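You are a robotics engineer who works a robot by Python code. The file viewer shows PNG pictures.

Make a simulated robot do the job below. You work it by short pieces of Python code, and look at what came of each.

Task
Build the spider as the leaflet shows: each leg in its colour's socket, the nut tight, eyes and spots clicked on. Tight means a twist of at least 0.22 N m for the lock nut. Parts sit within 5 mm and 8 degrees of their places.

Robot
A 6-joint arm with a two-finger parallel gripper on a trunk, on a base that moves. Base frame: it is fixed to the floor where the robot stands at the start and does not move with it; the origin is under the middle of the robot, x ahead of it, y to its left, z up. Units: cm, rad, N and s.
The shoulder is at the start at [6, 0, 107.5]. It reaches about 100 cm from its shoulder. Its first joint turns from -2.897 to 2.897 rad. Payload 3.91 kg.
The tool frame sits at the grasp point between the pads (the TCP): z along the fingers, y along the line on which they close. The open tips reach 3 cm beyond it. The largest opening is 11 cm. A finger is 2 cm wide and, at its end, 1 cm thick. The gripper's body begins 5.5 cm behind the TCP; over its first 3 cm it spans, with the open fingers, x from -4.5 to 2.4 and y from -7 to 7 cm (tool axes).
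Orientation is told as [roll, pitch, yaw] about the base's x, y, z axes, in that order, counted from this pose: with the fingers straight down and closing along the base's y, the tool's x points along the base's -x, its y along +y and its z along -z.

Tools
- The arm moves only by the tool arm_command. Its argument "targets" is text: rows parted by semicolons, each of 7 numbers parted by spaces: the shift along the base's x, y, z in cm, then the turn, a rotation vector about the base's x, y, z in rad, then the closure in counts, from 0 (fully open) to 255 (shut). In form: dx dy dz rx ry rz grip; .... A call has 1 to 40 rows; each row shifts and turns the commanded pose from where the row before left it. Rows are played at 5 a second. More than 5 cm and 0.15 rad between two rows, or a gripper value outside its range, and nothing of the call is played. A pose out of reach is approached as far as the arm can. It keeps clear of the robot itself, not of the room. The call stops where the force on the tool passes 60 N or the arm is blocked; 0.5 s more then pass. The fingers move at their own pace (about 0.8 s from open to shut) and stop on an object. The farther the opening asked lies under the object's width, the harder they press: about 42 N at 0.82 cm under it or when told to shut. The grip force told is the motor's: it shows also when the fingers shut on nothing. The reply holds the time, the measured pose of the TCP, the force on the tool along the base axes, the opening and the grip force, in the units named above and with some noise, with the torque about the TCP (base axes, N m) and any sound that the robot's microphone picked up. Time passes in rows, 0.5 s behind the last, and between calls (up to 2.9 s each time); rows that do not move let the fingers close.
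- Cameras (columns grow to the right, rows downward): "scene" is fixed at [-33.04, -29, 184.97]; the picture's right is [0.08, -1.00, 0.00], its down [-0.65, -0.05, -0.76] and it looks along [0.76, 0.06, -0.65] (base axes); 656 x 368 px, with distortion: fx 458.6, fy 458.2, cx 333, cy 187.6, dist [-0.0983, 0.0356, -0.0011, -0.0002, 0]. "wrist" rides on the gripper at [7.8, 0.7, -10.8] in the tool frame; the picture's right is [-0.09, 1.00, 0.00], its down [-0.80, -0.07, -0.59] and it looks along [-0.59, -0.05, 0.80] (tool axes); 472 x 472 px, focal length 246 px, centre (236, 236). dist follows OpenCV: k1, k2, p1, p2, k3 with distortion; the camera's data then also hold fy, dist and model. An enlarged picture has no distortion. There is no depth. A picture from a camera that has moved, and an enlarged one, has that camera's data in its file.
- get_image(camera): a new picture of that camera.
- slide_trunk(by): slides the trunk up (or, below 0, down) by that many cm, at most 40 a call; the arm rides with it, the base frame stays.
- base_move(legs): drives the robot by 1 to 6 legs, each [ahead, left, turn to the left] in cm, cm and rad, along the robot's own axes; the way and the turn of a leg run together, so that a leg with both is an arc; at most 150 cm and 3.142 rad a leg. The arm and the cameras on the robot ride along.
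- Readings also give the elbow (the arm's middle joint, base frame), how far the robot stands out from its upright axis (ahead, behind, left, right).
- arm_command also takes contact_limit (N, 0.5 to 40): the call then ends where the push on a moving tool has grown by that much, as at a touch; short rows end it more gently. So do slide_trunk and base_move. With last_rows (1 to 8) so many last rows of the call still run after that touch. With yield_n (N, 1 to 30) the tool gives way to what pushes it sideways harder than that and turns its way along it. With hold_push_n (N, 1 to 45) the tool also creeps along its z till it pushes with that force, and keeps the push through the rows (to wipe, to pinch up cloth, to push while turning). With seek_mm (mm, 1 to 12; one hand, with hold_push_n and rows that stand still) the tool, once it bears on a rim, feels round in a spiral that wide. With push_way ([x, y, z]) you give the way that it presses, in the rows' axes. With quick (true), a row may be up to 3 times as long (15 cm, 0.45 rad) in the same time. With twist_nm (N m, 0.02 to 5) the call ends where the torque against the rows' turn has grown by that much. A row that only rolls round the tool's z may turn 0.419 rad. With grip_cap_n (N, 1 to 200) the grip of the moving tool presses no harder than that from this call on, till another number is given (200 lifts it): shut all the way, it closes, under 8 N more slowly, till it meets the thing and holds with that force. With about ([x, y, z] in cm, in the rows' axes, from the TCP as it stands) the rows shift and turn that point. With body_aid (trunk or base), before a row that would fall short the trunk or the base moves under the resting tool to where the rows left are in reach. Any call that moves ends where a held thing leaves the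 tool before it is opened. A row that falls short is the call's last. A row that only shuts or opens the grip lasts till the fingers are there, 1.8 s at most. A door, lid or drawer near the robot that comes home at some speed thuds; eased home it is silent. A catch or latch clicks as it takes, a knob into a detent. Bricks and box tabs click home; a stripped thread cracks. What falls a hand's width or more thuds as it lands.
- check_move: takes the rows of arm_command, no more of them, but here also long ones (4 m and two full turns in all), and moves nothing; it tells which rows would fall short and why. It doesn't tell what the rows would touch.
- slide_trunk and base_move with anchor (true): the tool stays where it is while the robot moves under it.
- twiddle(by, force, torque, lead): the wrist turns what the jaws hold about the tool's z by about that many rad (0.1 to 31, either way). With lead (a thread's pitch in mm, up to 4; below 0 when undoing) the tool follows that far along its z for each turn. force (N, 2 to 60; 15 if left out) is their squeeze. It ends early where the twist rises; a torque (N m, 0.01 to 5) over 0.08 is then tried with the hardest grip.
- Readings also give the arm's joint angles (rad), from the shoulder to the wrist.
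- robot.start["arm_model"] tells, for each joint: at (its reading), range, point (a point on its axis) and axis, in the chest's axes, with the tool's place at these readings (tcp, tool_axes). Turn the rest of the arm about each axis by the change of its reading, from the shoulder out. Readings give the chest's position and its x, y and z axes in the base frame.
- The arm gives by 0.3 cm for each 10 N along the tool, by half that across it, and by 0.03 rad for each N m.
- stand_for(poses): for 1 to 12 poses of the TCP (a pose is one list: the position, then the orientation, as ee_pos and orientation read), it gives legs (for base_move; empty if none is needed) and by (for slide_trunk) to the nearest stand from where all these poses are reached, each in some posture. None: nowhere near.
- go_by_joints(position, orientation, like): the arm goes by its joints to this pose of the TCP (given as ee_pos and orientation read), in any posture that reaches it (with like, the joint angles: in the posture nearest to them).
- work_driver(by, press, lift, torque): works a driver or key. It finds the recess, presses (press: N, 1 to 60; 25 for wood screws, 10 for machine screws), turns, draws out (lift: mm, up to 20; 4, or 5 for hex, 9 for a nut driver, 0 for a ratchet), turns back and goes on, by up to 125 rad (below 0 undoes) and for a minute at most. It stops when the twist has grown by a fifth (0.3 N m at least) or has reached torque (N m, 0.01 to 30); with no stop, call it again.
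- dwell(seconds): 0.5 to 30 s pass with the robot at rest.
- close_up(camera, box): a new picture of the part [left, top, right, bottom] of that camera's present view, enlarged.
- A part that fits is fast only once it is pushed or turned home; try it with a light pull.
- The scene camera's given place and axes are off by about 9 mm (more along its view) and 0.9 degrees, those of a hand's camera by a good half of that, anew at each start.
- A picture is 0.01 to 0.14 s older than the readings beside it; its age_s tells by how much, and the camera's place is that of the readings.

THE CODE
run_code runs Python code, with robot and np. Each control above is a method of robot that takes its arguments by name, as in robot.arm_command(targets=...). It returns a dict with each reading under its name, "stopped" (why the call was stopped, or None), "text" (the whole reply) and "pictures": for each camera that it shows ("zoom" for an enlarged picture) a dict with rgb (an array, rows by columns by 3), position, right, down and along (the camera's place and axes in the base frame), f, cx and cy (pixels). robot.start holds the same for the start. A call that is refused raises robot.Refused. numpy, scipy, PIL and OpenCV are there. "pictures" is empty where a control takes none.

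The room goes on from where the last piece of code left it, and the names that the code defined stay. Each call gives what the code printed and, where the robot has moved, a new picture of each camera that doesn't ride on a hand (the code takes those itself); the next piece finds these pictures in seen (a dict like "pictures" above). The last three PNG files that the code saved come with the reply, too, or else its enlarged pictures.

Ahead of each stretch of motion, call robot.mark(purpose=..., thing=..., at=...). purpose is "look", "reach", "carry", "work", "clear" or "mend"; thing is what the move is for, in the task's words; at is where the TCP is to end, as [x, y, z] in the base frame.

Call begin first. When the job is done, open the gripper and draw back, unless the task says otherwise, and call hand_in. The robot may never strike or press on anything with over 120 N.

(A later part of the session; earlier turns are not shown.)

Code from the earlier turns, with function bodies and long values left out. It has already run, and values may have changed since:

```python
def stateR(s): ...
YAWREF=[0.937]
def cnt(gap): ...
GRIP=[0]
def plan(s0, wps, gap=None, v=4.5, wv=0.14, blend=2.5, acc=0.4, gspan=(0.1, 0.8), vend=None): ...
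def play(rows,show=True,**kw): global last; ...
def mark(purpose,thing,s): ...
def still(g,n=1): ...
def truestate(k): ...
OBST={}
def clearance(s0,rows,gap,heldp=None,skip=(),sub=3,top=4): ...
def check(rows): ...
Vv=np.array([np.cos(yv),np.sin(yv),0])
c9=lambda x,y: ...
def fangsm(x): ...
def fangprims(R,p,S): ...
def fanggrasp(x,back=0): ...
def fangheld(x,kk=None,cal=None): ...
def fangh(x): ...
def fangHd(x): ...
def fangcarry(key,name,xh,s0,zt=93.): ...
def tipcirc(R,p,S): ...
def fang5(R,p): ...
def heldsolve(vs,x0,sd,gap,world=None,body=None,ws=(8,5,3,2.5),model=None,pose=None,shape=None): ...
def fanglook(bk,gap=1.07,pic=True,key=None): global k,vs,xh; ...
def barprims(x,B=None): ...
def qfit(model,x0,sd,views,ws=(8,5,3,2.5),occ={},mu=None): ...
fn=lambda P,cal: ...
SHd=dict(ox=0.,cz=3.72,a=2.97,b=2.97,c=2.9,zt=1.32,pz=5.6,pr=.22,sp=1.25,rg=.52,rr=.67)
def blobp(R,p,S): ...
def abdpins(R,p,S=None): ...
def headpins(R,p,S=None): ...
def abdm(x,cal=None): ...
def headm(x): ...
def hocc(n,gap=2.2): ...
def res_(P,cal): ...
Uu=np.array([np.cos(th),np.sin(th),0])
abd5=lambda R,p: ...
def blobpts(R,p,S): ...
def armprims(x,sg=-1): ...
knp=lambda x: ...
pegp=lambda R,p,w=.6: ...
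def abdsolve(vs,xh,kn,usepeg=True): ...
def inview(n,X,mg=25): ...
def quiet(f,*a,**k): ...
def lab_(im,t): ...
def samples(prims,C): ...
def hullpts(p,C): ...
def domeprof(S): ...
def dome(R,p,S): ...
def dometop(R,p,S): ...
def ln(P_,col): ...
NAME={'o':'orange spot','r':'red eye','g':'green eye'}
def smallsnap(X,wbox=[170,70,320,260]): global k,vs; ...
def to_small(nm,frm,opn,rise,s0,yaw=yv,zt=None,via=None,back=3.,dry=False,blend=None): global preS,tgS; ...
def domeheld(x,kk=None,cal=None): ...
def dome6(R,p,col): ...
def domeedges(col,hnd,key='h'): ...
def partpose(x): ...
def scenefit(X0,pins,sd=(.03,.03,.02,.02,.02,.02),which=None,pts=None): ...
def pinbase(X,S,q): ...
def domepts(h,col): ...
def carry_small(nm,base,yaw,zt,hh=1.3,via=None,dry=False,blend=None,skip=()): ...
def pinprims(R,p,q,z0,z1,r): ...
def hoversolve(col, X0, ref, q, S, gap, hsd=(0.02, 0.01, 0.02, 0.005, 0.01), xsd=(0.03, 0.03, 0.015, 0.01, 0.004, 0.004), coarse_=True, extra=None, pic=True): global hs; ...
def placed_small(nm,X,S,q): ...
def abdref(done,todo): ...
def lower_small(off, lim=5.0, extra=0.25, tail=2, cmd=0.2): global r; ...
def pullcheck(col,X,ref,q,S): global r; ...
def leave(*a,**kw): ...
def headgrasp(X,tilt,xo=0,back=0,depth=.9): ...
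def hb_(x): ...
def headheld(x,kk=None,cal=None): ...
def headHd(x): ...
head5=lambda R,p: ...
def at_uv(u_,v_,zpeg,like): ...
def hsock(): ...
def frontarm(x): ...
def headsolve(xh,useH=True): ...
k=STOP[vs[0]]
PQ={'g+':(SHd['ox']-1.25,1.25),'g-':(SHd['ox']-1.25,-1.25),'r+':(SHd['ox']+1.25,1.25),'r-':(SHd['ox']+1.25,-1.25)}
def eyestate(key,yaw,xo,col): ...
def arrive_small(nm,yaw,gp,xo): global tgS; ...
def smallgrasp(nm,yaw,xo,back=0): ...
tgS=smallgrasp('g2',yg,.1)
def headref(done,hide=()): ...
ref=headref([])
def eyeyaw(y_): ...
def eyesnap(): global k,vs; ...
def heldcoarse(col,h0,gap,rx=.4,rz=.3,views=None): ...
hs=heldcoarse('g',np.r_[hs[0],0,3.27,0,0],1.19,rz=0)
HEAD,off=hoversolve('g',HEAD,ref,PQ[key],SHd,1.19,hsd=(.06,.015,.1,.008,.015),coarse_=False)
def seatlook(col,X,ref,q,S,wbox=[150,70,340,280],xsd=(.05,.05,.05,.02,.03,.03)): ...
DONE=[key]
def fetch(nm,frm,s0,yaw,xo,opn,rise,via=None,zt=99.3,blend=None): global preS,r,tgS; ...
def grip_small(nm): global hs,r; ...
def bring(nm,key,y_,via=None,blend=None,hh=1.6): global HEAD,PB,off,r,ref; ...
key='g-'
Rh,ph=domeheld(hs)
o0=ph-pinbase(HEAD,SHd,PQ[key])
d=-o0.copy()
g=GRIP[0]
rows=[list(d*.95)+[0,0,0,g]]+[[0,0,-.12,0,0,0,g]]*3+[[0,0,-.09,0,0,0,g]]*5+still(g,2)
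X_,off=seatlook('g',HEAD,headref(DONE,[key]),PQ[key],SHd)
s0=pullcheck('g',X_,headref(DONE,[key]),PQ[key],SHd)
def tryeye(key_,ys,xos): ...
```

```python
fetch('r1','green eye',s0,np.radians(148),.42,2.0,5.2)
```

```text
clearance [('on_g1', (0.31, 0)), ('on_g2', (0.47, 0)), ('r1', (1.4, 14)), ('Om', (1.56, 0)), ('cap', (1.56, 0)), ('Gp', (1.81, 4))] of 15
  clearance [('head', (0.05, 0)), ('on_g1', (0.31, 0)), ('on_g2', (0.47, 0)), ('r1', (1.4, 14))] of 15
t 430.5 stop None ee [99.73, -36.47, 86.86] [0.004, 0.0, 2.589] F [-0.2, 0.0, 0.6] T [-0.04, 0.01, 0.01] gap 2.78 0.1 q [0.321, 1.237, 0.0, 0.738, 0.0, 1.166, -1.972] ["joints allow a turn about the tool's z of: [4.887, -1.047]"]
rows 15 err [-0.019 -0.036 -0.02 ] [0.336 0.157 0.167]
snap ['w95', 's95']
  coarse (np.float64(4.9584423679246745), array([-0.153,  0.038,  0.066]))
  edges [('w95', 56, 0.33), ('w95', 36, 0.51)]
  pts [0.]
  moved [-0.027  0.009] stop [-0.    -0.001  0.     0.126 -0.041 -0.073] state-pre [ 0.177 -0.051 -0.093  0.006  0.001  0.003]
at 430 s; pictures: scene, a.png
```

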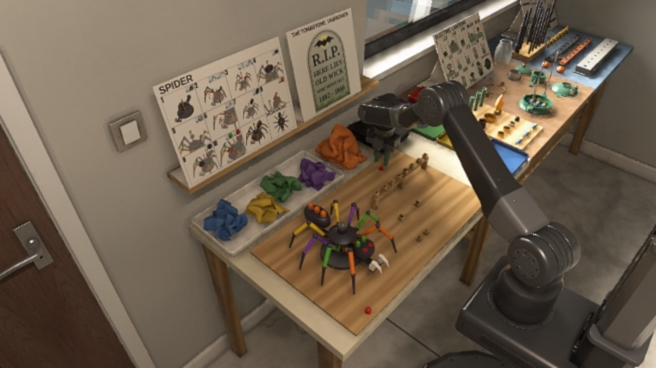

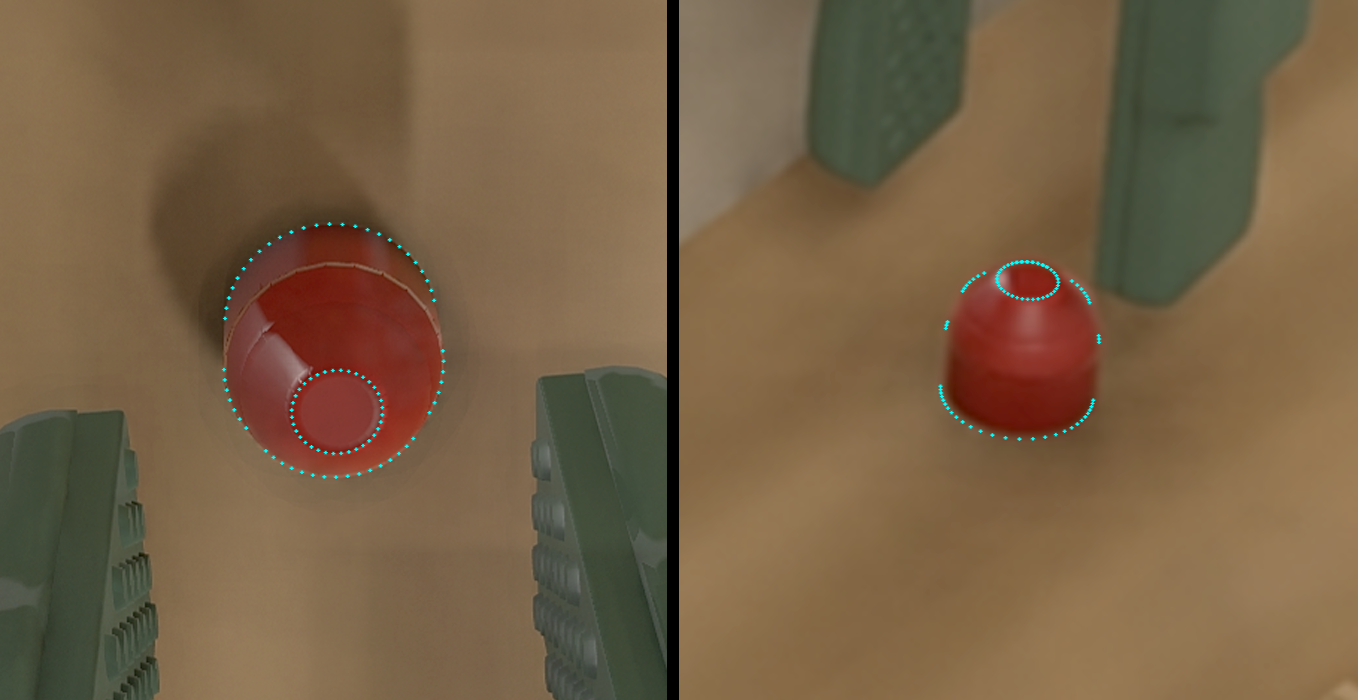

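```python
tgS[:3]+=np.array([-.85*.08,-.52*.08,.1])
grip_small('r1')
```

```text
clearance [('board', (0.3, 3)), ('r1', (0.4, 3)), ('rack', (3.58, 3)), ('tub', (7.45, 3))] of 4
t 433.7 stop None ee [99.48, -36.55, 84.23] [-0.006, -0.002, 2.582] F [0.0, 0.6, 0.5] T [-0.02, 0.04, 0.03] gap 1.65 42.2 q [0.321, 1.264, 0.0, 0.761, 0.005, 1.108, -1.967] ['mean force: [0.18, 0.15, 0.17]', "joints allow a turn about the tool's z of: [4.887, -1.047]"]
snap ['w96', 's96']
  heldcoarse (np.float64(149.4280542080777), (np.float64(-0.23499999999999988), 0))
  edges [('w96', 37, 0.2), ('w96', 30, 0.31), ('s96', 14, 0.14)]
  pts [0.6]
  held [0.295 0.001 3.247] [-0.177  0.391] [0.015 0.006 0.033 0.005 0.007] stop [-0.    -0.    -0.     0.027 -0.089 -0.078]
at 434 s; pictures: scene, b.png
```

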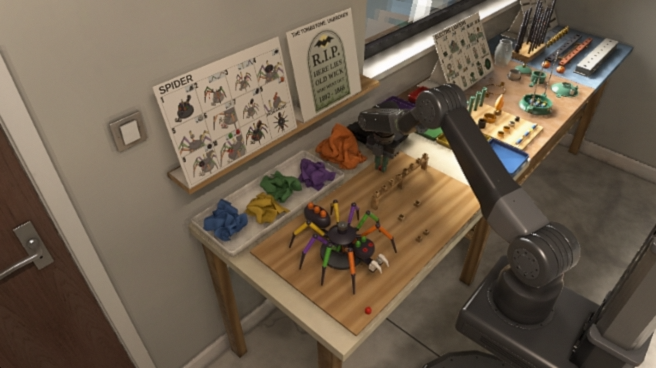

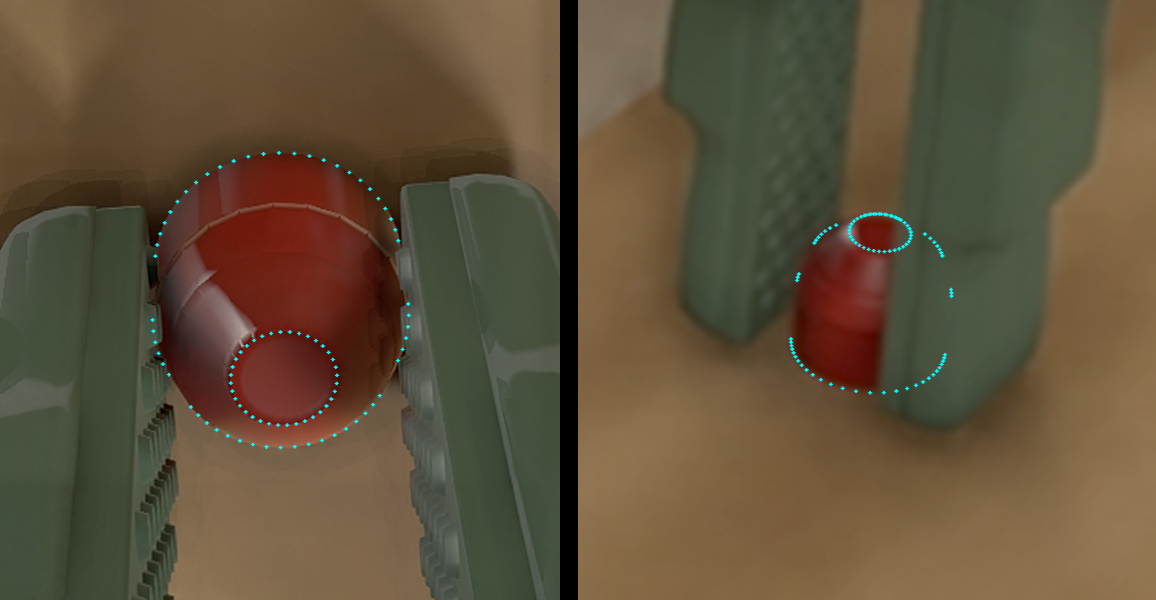

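```python
key='r-'; bring('r1',key,197)
```

```text
edges [('sT', 316, 0.14)]
  pts [0.]
  part [-0.002  0.001 -0.001] [0.354 0.181 0.065]
  clearance [('on_g1', (0.53, 15)), ('head', (1.0, 15)), ('on_g2', (1.76, 15)), ('Gp', (1.82, 10)), ('Om', (2.12, 15)), ('Op', (2.15, 11))] of 16
  clearance [('on_g1', (0.53, 15)), ('head', (1.0, 15)), ('on_g2', (1.76, 15)), ('Gp', (1.82, 10))] of 16
t 438.1 stop None ee [51.69, -31.87, 95.47] [0.002, 0.0, -2.847] F [-0.2, 0.5, 0.0] T [0.0, -0.02, 0.02] gap 1.65 42.4 q [-0.471, 0.606, 0.0, 1.78, -0.002, 0.757, -2.028] ["joints allow a turn about the tool's z of: [5.061, -0.873]"]
snap ['w97', 's97']
  coarse (np.float64(5.240176315896634), array([-0.004, -0.062,  0.009]))
  edges [('w97', 36, 0.06), ('w97', 36, 1.67), ('s97', 20, 0.22), ('w97', 255, 0.37), ('s97', 132, 0.23)]
  pts [0.]
  held [0.287 0.005 3.27 ] [-0.212  0.082] part moved [0.008 0.017 0.004] [ 0.105 -0.253 -0.024] stop [-0.     0.    -0.    -0.01   0.067 -0.05 ]
  OFF [0.232 0.028 1.658] u,v 0.16808451830826576 0.16231243297780001 axis diff [0.019 0.255]
at 438 s; pictures: scene, a.png
```

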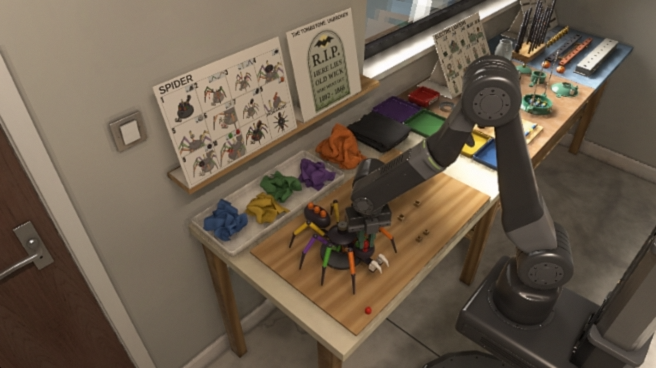

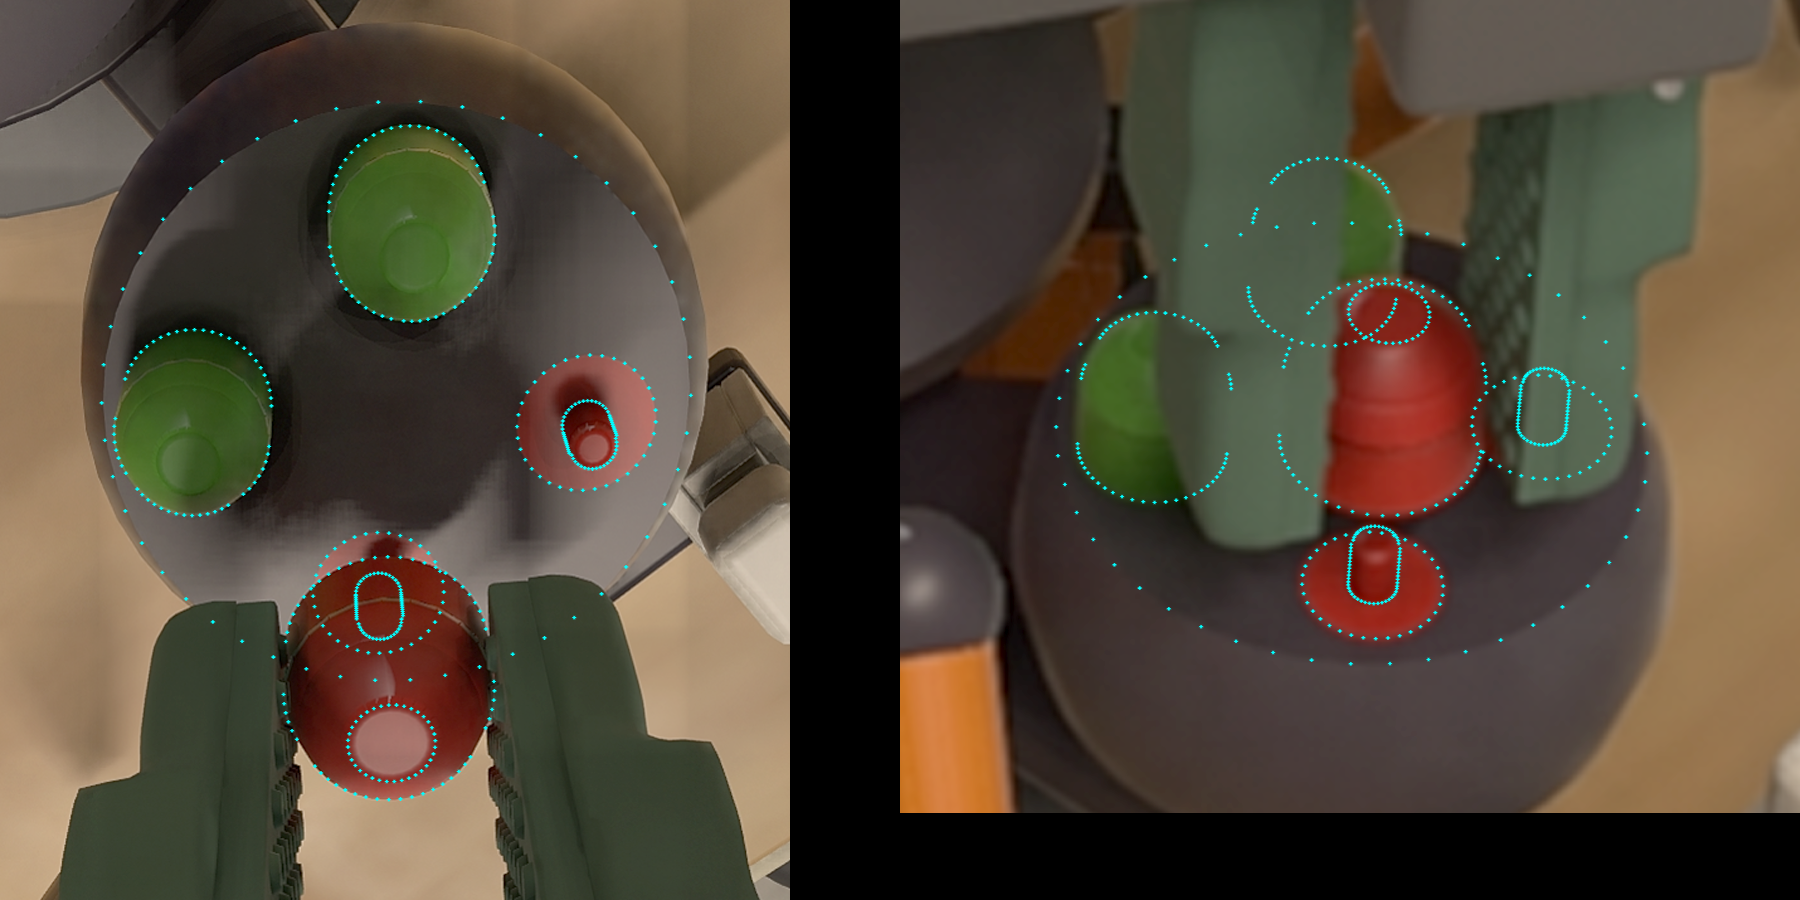

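```python
mark('work','red eye',truestate(k)-[*off,0,0,0])
g=GRIP[0]; d=-(Uu*.18+Vv*.07); d[2]=-(off[2]-.82)
r=play([list(d*.55)+[0,0,0,g],list(d*.45)+[0,0,0,g]],contact_limit=4)
eyesnap(); X_,off=hoversolve('r',HEAD,ref,PQ[key],SHd,r['finger_gap'])
```

```text
t 438.9 stop None ee [51.57, -31.75, 94.74] [0.004, 0.0, -2.839] F [0.7, 0.2, 0.4] T [0.0, 0.01, 0.0] gap 1.65 42.1 q [-0.478, 0.623, 0.0, 1.784, -0.002, 0.737, -2.028] ["joints allow a turn about the tool's z of: [4.887, -0.873]"]
snap ['w98', 's98']
  coarse (np.float64(5.225803049196511), array([ 0.073,  0.018, -0.026]))
  edges [('w98', 36, 0.08), ('w98', 36, 1.69), ('s98', 19, 0.25), ('w98', 247, 0.4), ('s98', 70, 0.25)]
  pts [0.]
  held [0.295 0.005 3.265] [-0.249 -0.28 ] part moved [ 0.01   0.006 -0.001] [-0.12  -0.095 -0.021] stop [-0.     0.001  0.    -0.076 -0.019 -0.005]
  OFF [-0.042  0.133  0.84 ] u,v -0.11377943992885538 0.08020619199136796 axis diff [-0.354  0.354]
at 439 s; pictures: scene, a.png
```

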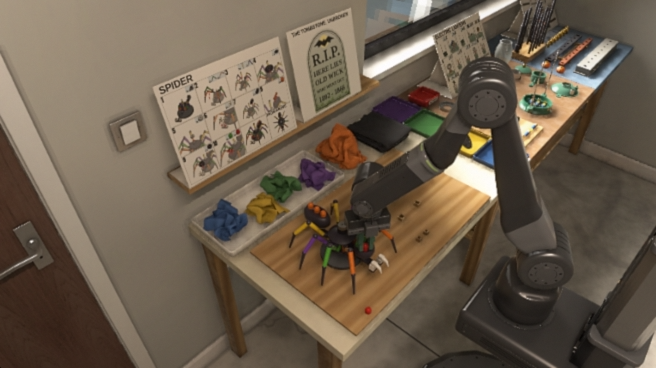

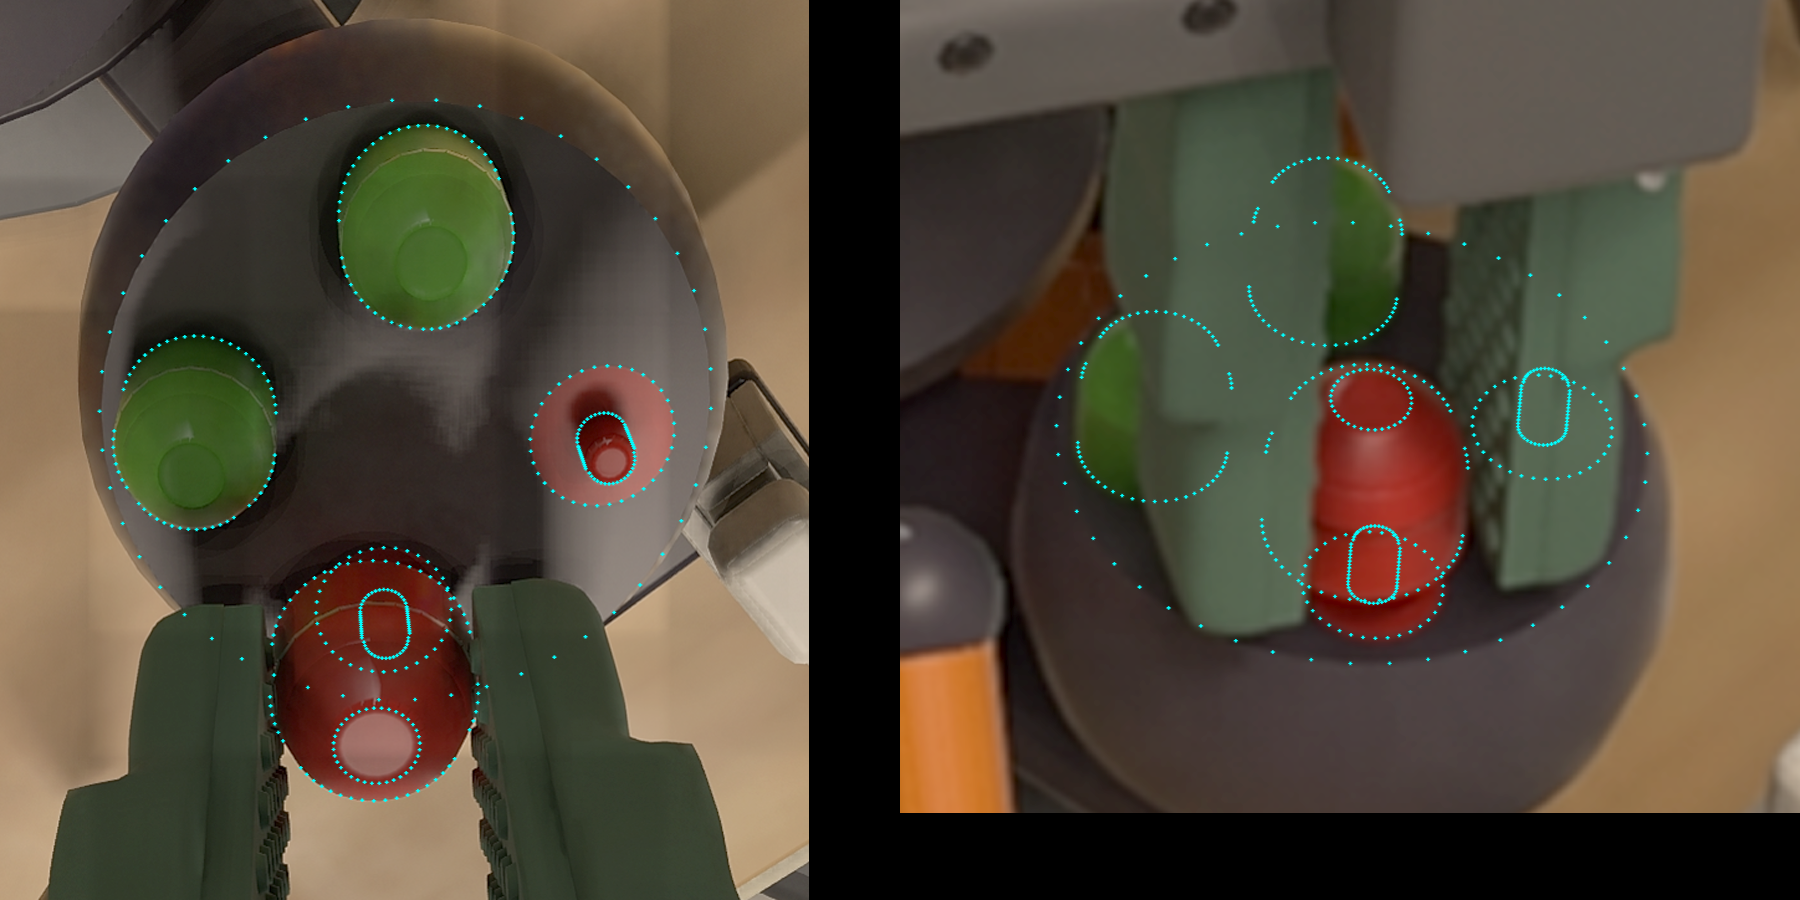

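```python
d=Uu*.05-Vv*.07; d[2]=-.1; g=GRIP[0]
rows=[list(d)+[0,0,0,g]]+[[0,0,-.13,0,0,0,g]]*4+[[0,0,-.09,0,0,0,g]]*5+still(g,2)
r=play(rows,contact_limit=5)
X_,off=seatlook('r',HEAD,headref(DONE,[key]),PQ[key],SHd)
```

```text
t 441.5 stop None ee [51.56, -31.85, 93.69] [0.002, 0.002, -2.839] F [-0.1, -0.5, 4.1] T [0.0, -0.01, 0.02] gap 1.65 41.7 q [-0.478, 0.641, 0.0, 1.791, -0.003, 0.71, -2.026] ['mean force: [-0.4, -0.21, 3.82]', "joints allow a turn about the tool's z of: [4.887, -0.873]", 'heard: snap']
snap ['w99', 's99']
  coarse (np.float64(4.895929702763931), array([ 0.042, -0.01 , -0.012]))
  edges [('w99', 37, 0.15), ('w99', 36, 1.49), ('s99', 21, 0.14), ('w99', 235, 0.41), ('s99', 36, 0.53)]
  pts [0.]
  held [0.29  0.007 3.275] [-0.409 -0.443] part moved [ 0.032 -0.011 -0.01 ] [-0.613 -0.112  0.62 ] stop [-0.     0.     0.    -0.075  0.024  0.001]
  OFF [ 0.    -0.003 -0.001] u,v 0.0019252524166431563 -0.0024570021788463503 axis diff [-0.046  0.001]
  hand moved [ 0.02  -0.107 -0.855]
at 442 s; pictures: scene, a.png
```

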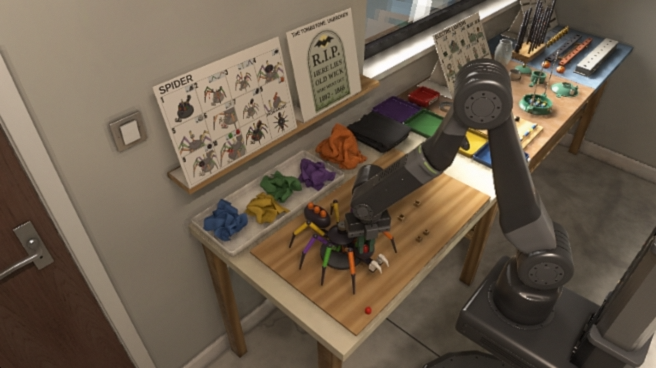

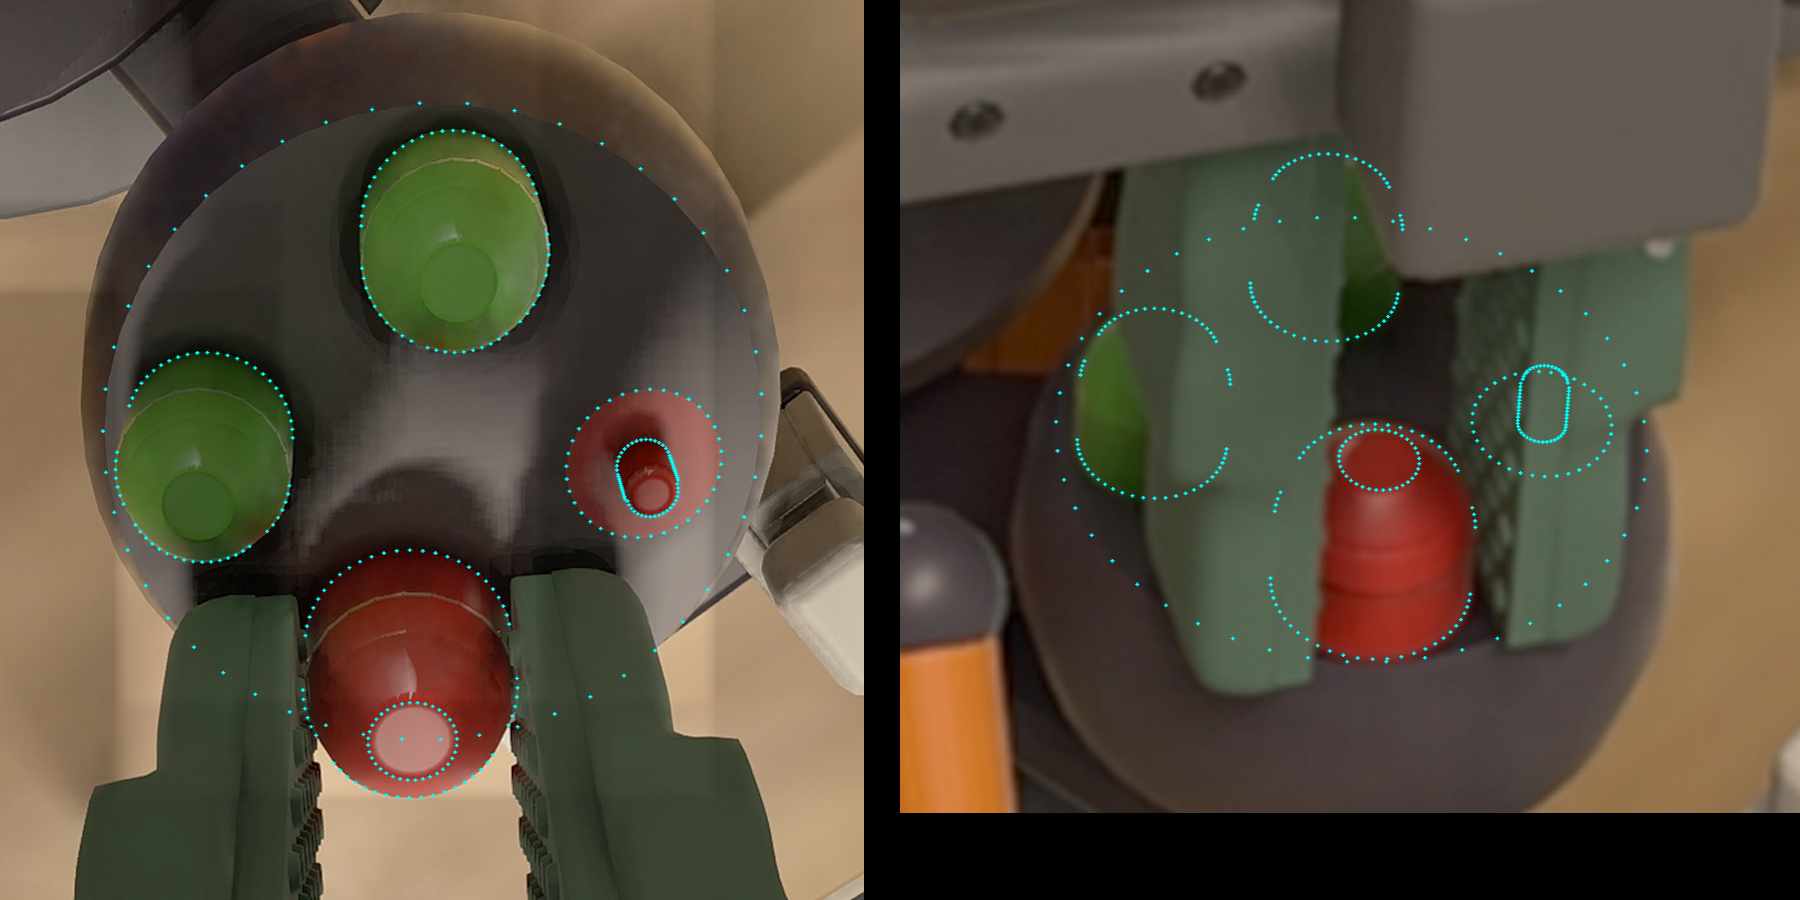

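```python
def pullcheck2(col,X,ref,q,S,pre=0.):
    global r
    mark('work',NAME[col],truestate(k)); k0=k; z0=pinbase(X,S,q)[2]; up=.24+pre
    r=play([[0,0,up/2,0,0,0,255]]*2,contact_limit=3+pre*30)
    X2,off=quiet(seatlook,col,X+[0,0,.1,0,0,0],ref,q,S,xsd=(.05,.05,.2,.02,.03,.03)); rose=pinbase(X2,S,q)[2]-z0; hr=truestate(k)[2]-truestate(k0)[2]
    print('  part rose',round(rose,3),'hand rose',round(hr,3),'gap under cap',round(off[2],3))
    assert hr>.08 and abs(rose-hr)<.07
    s0=truestate(k); r=play([[0,0,-min(hr,.24)/2,0,0,0,255]]*2); s0[2]-=min(hr,.24); return s0
s0=pullcheck2('r',X_,headref(DONE,[key]),PQ[key],SHd,pre=.14)
DONE.append(key); placed_small('r1',HEAD,SHd,PQ[key]); print(s0,np.degrees(s0[3:]),YAWREF)
```

```text
t 442.4 stop None ee [51.5, -31.85, 94.06] [0.002, 0.0, -2.839] F [0.6, -0.4, -0.4] T [0.0, 0.0, 0.01] gap 1.65 41.6 q [-0.476, 0.635, 0.0, 1.789, -0.002, 0.717, -2.028] ["joints allow a turn about the tool's z of: [4.887, -0.873]"]
  part rose 0.211 hand rose 0.216 gap under cap 0.015
t 443.0 stop None ee [51.49, -31.96, 93.92] [0.004, 0.0, -2.839] F [-0.1, -0.1, -0.1] T [-0.04, 0.06, 0.01] gap 1.65 42.2 q [-0.476, 0.641, 0.0, 1.789, -0.002, 0.714, -2.03] ["joints allow a turn about the tool's z of: [4.887, -0.873]"]
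[ 51.432 -31.889  93.8     3.445   0.      0.003] [197.358   0.002   0.158] [np.float64(3.4422185817288633)]
at 443 s; pictures: scene, a.png
```

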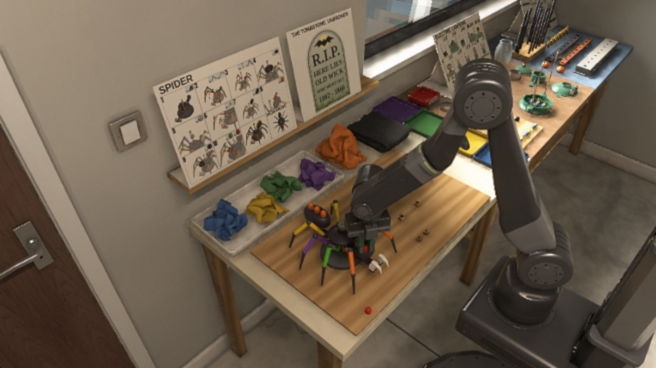

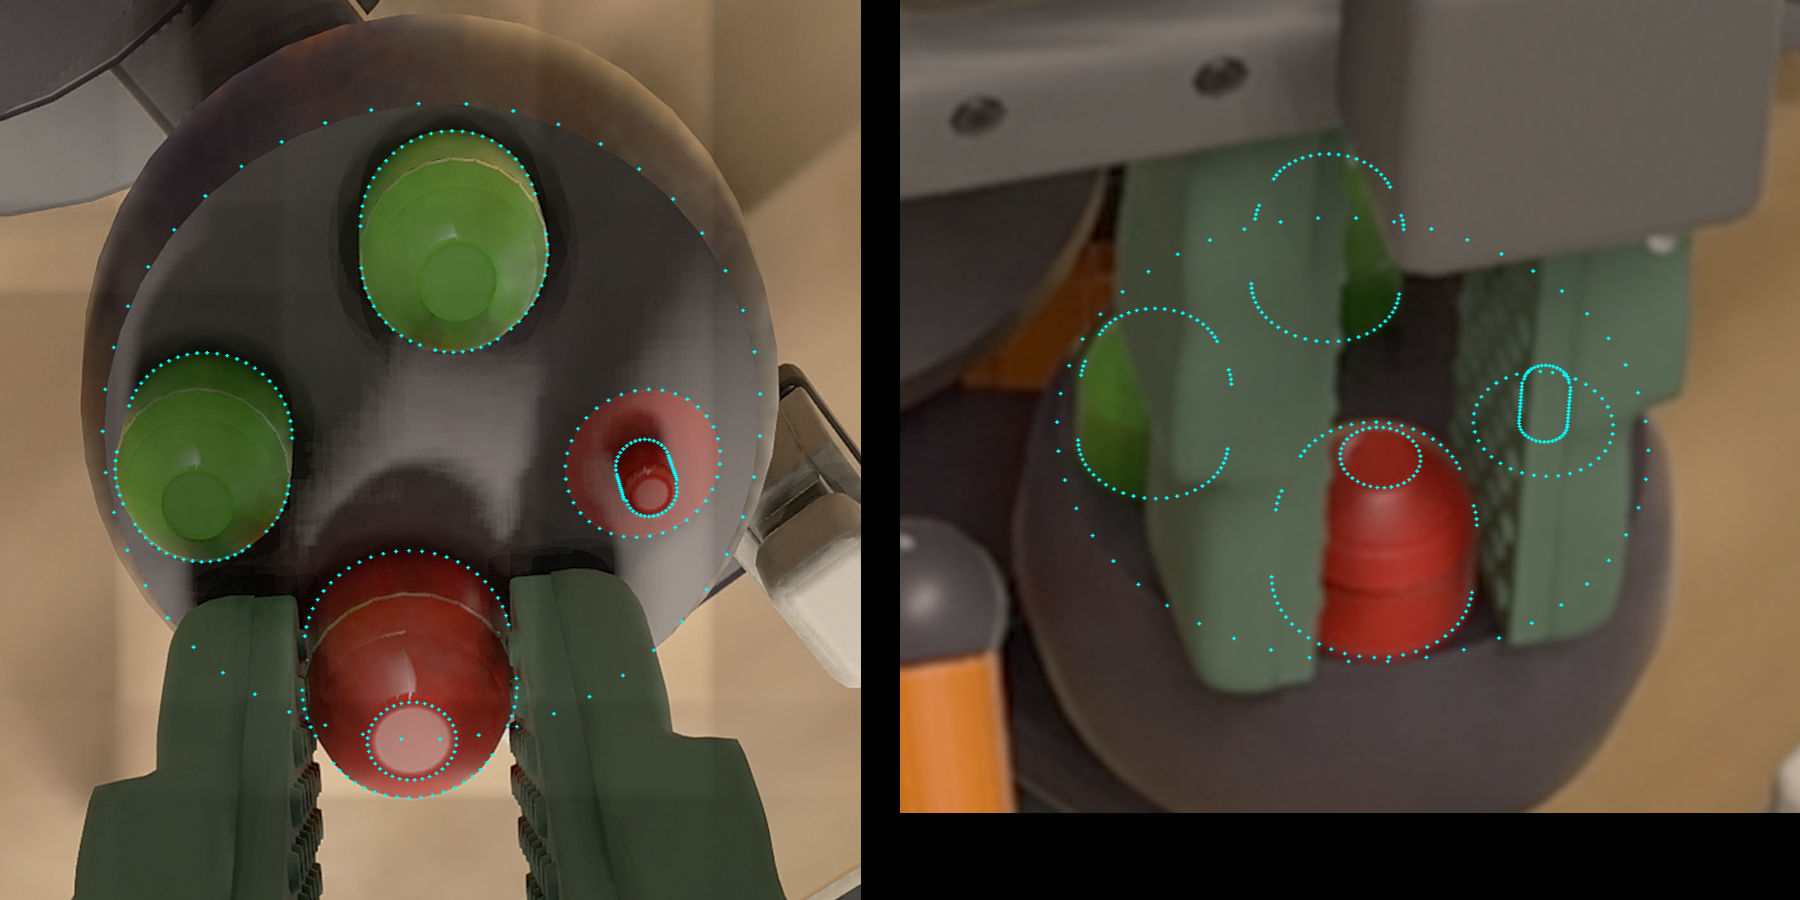

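```python
for y_ in (60,70,80,90,150,160,170,180,190,200):
    t_=smallgrasp('r2',np.radians(y_),-.5); print(y_,end=''); clearance(t_+[0,0,5,0,0,0],[[0,0,-5,0,0,0,255]],2.8,skip=['board','r2'],top=3)
print({k_:[np.round(q[1],1) for q in v][:3] for k_,v in OBST.items() if k_ in('Om','Gm','Fm')})
```

```text
60  clearance [('Om', (2.91, 0)), ('Fm', (3.14, 0)), ('body', (4.04, 0))] of 1
70  clearance [('Fm', (3.05, 0)), ('Om', (3.11, 0)), ('body', (3.8, 0))] of 1
80  clearance [('Om', (3.08, 0)), ('Fm', (3.26, 0)), ('body', (3.98, 0))] of 1
90  clearance [('Om', (2.11, 0)), ('Fm', (3.17, 0)), ('body', (3.99, 0))] of 1
150  clearance [('Om', (0.2, 0)), ('head', (6.36, 0)), ('Fm', (6.41, 0))] of 1
160  clearance [('Om', (1.03, 0)), ('on_r1', (5.25, 0)), ('head', (5.88, 0))] of 1
170  clearance [('Om', (1.93, 0)), ('on_r1', (4.26, 0)), ('head', (5.13, 0))] of 1
180  clearance [('Om', (2.77, 0)), ('on_r1', (3.9, 0)), ('head', (4.87, 0))] of 1
190  clearance [('Om', (2.63, 0)), ('on_r1', (4.07, 0)), ('head', (5.02, 0))] of 1
200  clearance [('Om', (1.91, 0)), ('on_r1', (4.1, 0)), ('head', (5.04, 0))] of 1
{'Om': [array([ 54.8, -26.1,  87.4]), array([ 54. , -26.4,  88.7]), array([ 53. , -26.7,  88.8])], 'Gm': [array([ 54.9, -24. ,  87. ]), array([ 54.2, -23.8,  88.3]), array([ 53.2, -23.4,  88.5])], 'Fm': [array([ 49.3, -34.6,  87.9]), array([ 48.8, -35.3,  87.8]), array([ 48.2, -36.1,  87.3])]}
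at 443 s; pictures: none, as the robot has not moved
```

```python
yw2=np.radians(180); pre_=smallgrasp('r2',yw2,-.5,2.8); d=pre_-s0; d[2:]=0; d/=np.linalg.norm(d)
w2=s0+(pre_-s0)*.55; w2[2]=98.6; w3=pre_-d*.5; w3[2]=pre_[2]+6.5
g=GRIP[0]; GRIP[0]=cnt(2.4); rows=plan(s0,[s0+[0,0,5,0,0,0],w2,w3,pre_],2.8,blend=[1.8,5,3],vend=.25); GRIP[0]=g
clearance(s0,rows,2.8,top=8,skip=['head']); print(np.round(s0[:3]+np.cumsum(np.array(rows)[:,:3],0),1))
check(rows)
```

```text
clearance [('on_r1', (0.47, 0)), ('on_g1', (0.65, 0)), ('Om', (0.99, 0)), ('r2', (1.49, 7)), ('on_g2', (2.26, 0)), ('board', (3.0, 7)), ('Fm', (3.06, 0)), ('Fp', (3.17, 0))] of 8
[[ 51.4 -31.9  95.5]
 [ 50.6 -32.   98.6]
 [ 46.3 -32.6  98.5]
 [ 42.6 -33.1  96.5]
 [ 39.9 -33.4  93.2]
 [ 39.1 -33.5  90.1]
 [ 39.  -33.5  88. ]
 [ 38.9 -33.5  86.9]]
at 443 s; pictures: scene
```

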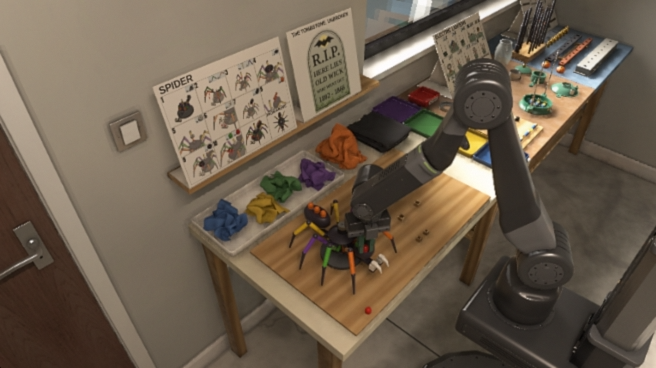

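```python
fetch('r2','red eye',s0,yw2,-.5,2.4,5.2,via=[w2,w3],blend=[1.8,5,3])
```

```text
clearance [('on_r1', (0.27, 0)), ('on_g1', (0.65, 0)), ('Om', (1.18, 0)), ('r2', (1.43, 7)), ('on_g2', (2.21, 0)), ('board', (3.0, 7))] of 8
  clearance [('head', (0.22, 0)), ('on_r1', (0.27, 0)), ('on_g1', (0.65, 0)), ('Om', (1.18, 0))] of 8
t 446.2 stop None ee [38.81, -33.54, 86.83] [0.001, 0.006, 3.139] F [0.1, -0.8, -0.1] T [0.02, -0.01, -0.01] gap 2.83 0.0 q [-0.805, 0.768, 0.0, 1.922, -0.014, 0.452, -1.386] ["joints allow a turn about the tool's z of: [4.363, -1.571]"]
rows 8 err [-0.293 -0.035 -0.047] [ 0.012 -0.269  0.026]
snap ['w101', 's101']
  coarse (np.float64(5.031486503126375), array([ 0.021,  0.038, -0.01 ]))
  edges [('w101', 56, 0.26), ('w101', 36, 3.28)]
  pts [0.]
  moved [0.011 0.01 ] stop [ 0.     0.     0.    -0.05  -0.046 -0.064] state-pre [-0.244 -0.063 -0.113 -0.001 -0.005  0.001]
at 446 s; pictures: scene, a.png
```

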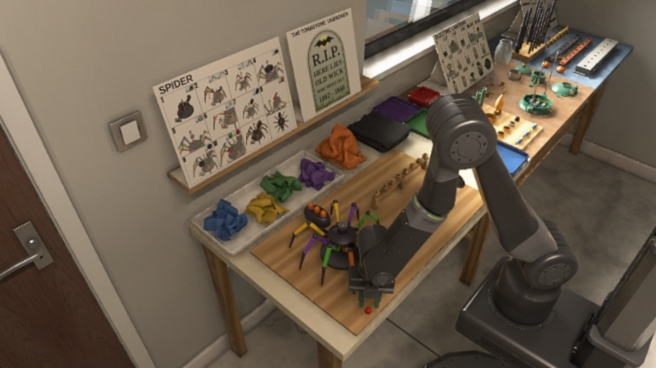

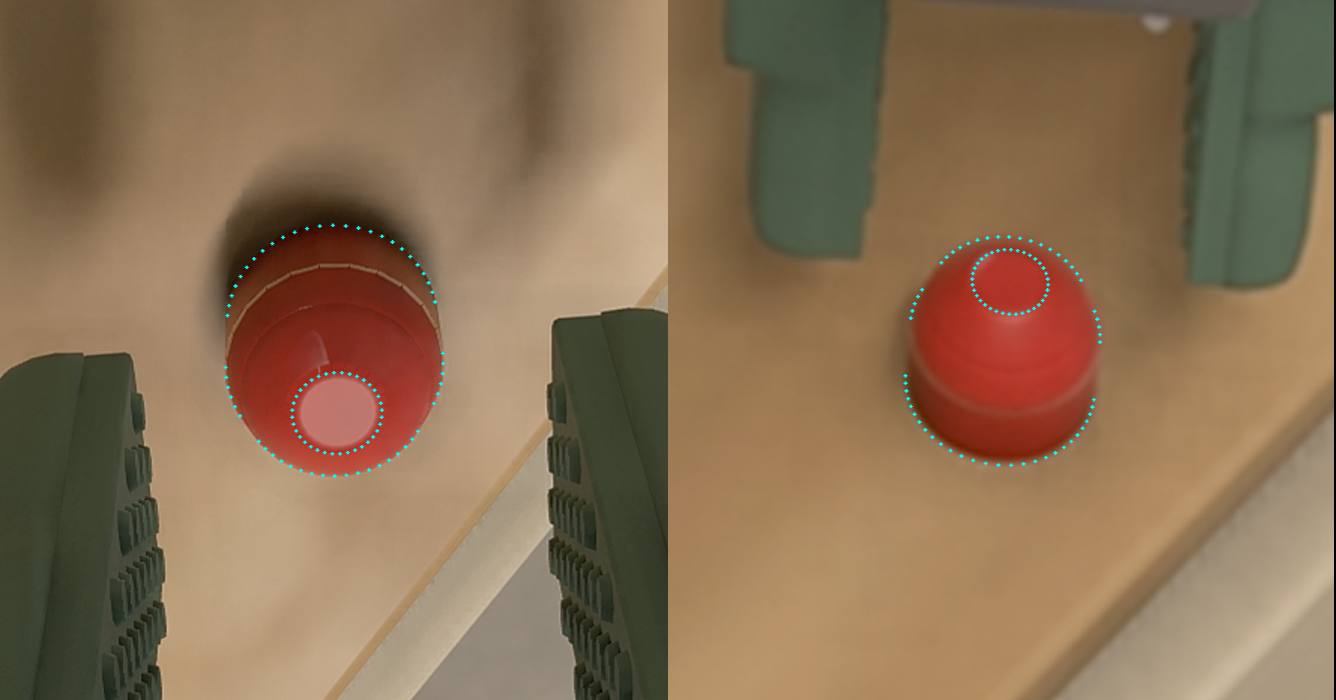

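```python
tgS[:3]+=np.array([-.05,0,0.03])
grip_small('r2')
```

```text
clearance [('board', (0.23, 3)), ('r2', (0.48, 1)), ('Om', (2.87, 3)), ('on_r1', (4.0, 3))] of 4
t 448.4 stop None ee [39.14, -33.42, 84.22] [-0.001, -0.001, 3.14] F [-0.1, 0.5, -0.4] T [0.0, 0.03, 0.03] gap 1.65 41.9 q [-0.789, 0.838, 0.0, 1.913, 0.003, 0.387, -1.417] ['mean force: [-0.16, 0.0, -0.21]', "joints allow a turn about the tool's z of: [4.363, -1.571]"]
snap ['w102', 's102']
  heldcoarse (np.float64(185.8332256968188), (np.float64(0.02000000000000035), 0))
  edges [('w102', 38, 0.22), ('w102', 36, 1.39), ('s102', 38, 0.2)]
  pts [0.5]
  held [-0.612  0.001  3.314] [-0.038 -1.538] [0.019 0.007 0.031 0.007 0.007] stop [ 0.    -0.     0.     0.021 -0.009 -0.09 ]
at 448 s; pictures: scene, b.png
```

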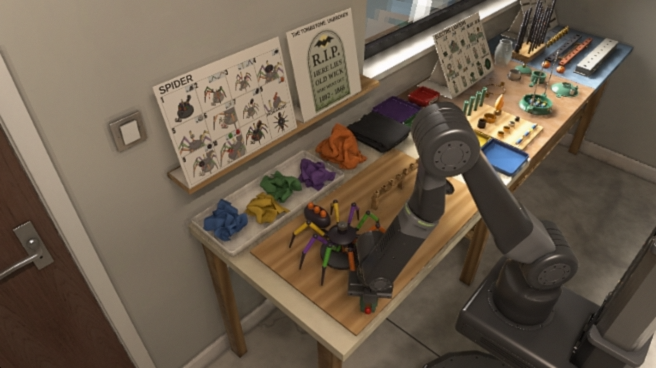

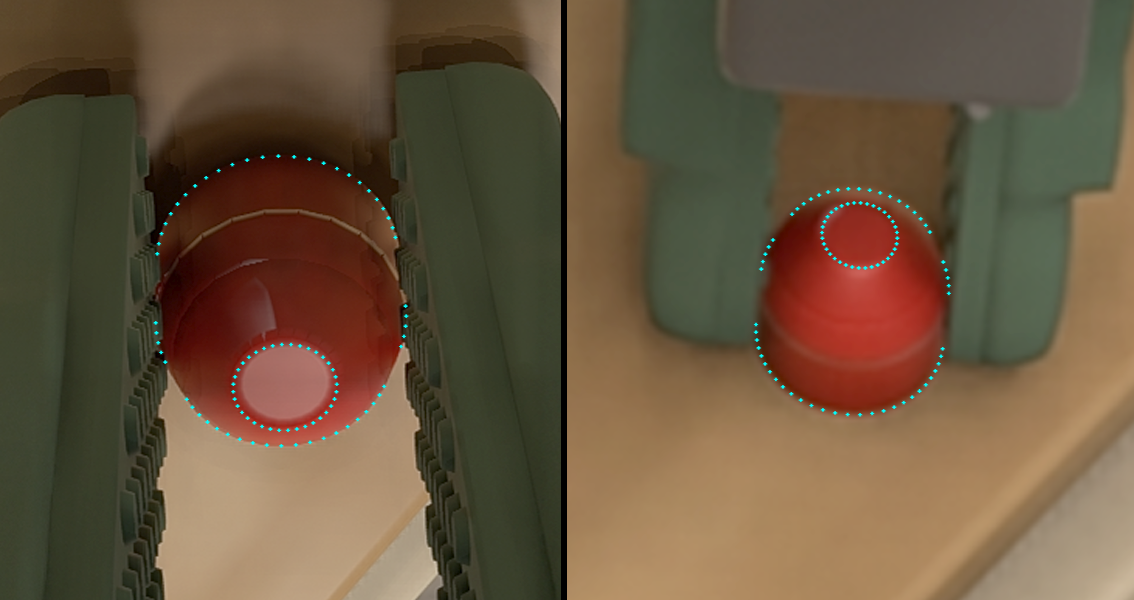

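```python
key='r+'; hs[4]*=.3
def via_(s0,hv):
    d=hv-s0; d[2:]=0; d/=np.linalg.norm(d)
    w1=s0+[0,0,7,0,0,0]; w2=s0+(hv-s0)*.35; w2[2]=97.6; w3=hv-d*.6; w3[2]=98.2; w3[3]=hv[3]+.04
    return [w1,w2,w3]
PB_=pinbase(HEAD,SHd,PQ[key]); s_=truestate(k); yw_=eyeyaw(101); hv=np.r_[PB_-stateR([0,0,0,yw_,0,0])@[hs[0],0,hs[2]],yw_,0,0]
print(np.degrees([s_[3],yw_]))
carry_small('r2',PB_,yw_,0,hh=1.6,via=via_(s_,hv),blend=[3,4,1.6],dry=True)
```

```text
[179.955 101.33 ]
  clearance [('on_r1', (0.52, 13)), ('on_g2', (0.58, 13)), ('head', (1.0, 13)), ('on_g1', (1.86, 13)), ('Op', (2.09, 13)), ('Om', (2.84, 0))] of 14
at 448 s; pictures: none, as the robot has not moved
```

```python
bring('r2',key,101,via=via_,blend=[3,4,1.6])
```

```text
edges [('sT', 38, 0.45)]
  pts [0.]
  part [0.003 0.    0.002] [-0.618  0.029 -0.109]
  clearance [('on_r1', (0.52, 14)), ('on_g2', (0.6, 14)), ('head', (1.0, 14)), ('on_g1', (1.87, 14)), ('Op', (2.09, 14)), ('Om', (2.82, 0))] of 15
  clearance [('on_r1', (0.52, 14)), ('on_g2', (0.6, 14)), ('head', (1.0, 14)), ('on_g1', (1.87, 14))] of 15
t 451.8 stop None ee [53.79, -33.69, 95.47] [-0.002, 0.003, 1.752] F [0.2, 0.4, -0.3] T [-0.02, -0.01, 0.0] gap 1.65 42.0 q [-0.415, 0.588, 0.0, 1.815, -0.005, 0.74, -0.396] ["joints allow a turn about the tool's z of: [3.316, -2.618]"]
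snap ['w103', 's103']
  coarse (np.float64(5.143581193023373), array([ 0.02 ,  0.002, -0.001]))
  edges [('w103', 38, 0.33), ('w103', 36, 0.7), ('s103', 20, 0.25), ('w103', 113, 0.35), ('s103', 213, 0.16)]
  pts [0.]
  held [-0.579  0.001  3.249] [-0.027 -0.556] part moved [ 0.    -0.028 -0.001] [0.121 0.104 0.089] stop [ 0.001  0.     0.    -0.013 -0.025  0.02 ]
  OFF [-0.135  0.101  1.697] u,v -0.16838604010046088 -0.0006846649032003113 axis diff [-0.403  0.411]
at 452 s; pictures: scene, a.png
```

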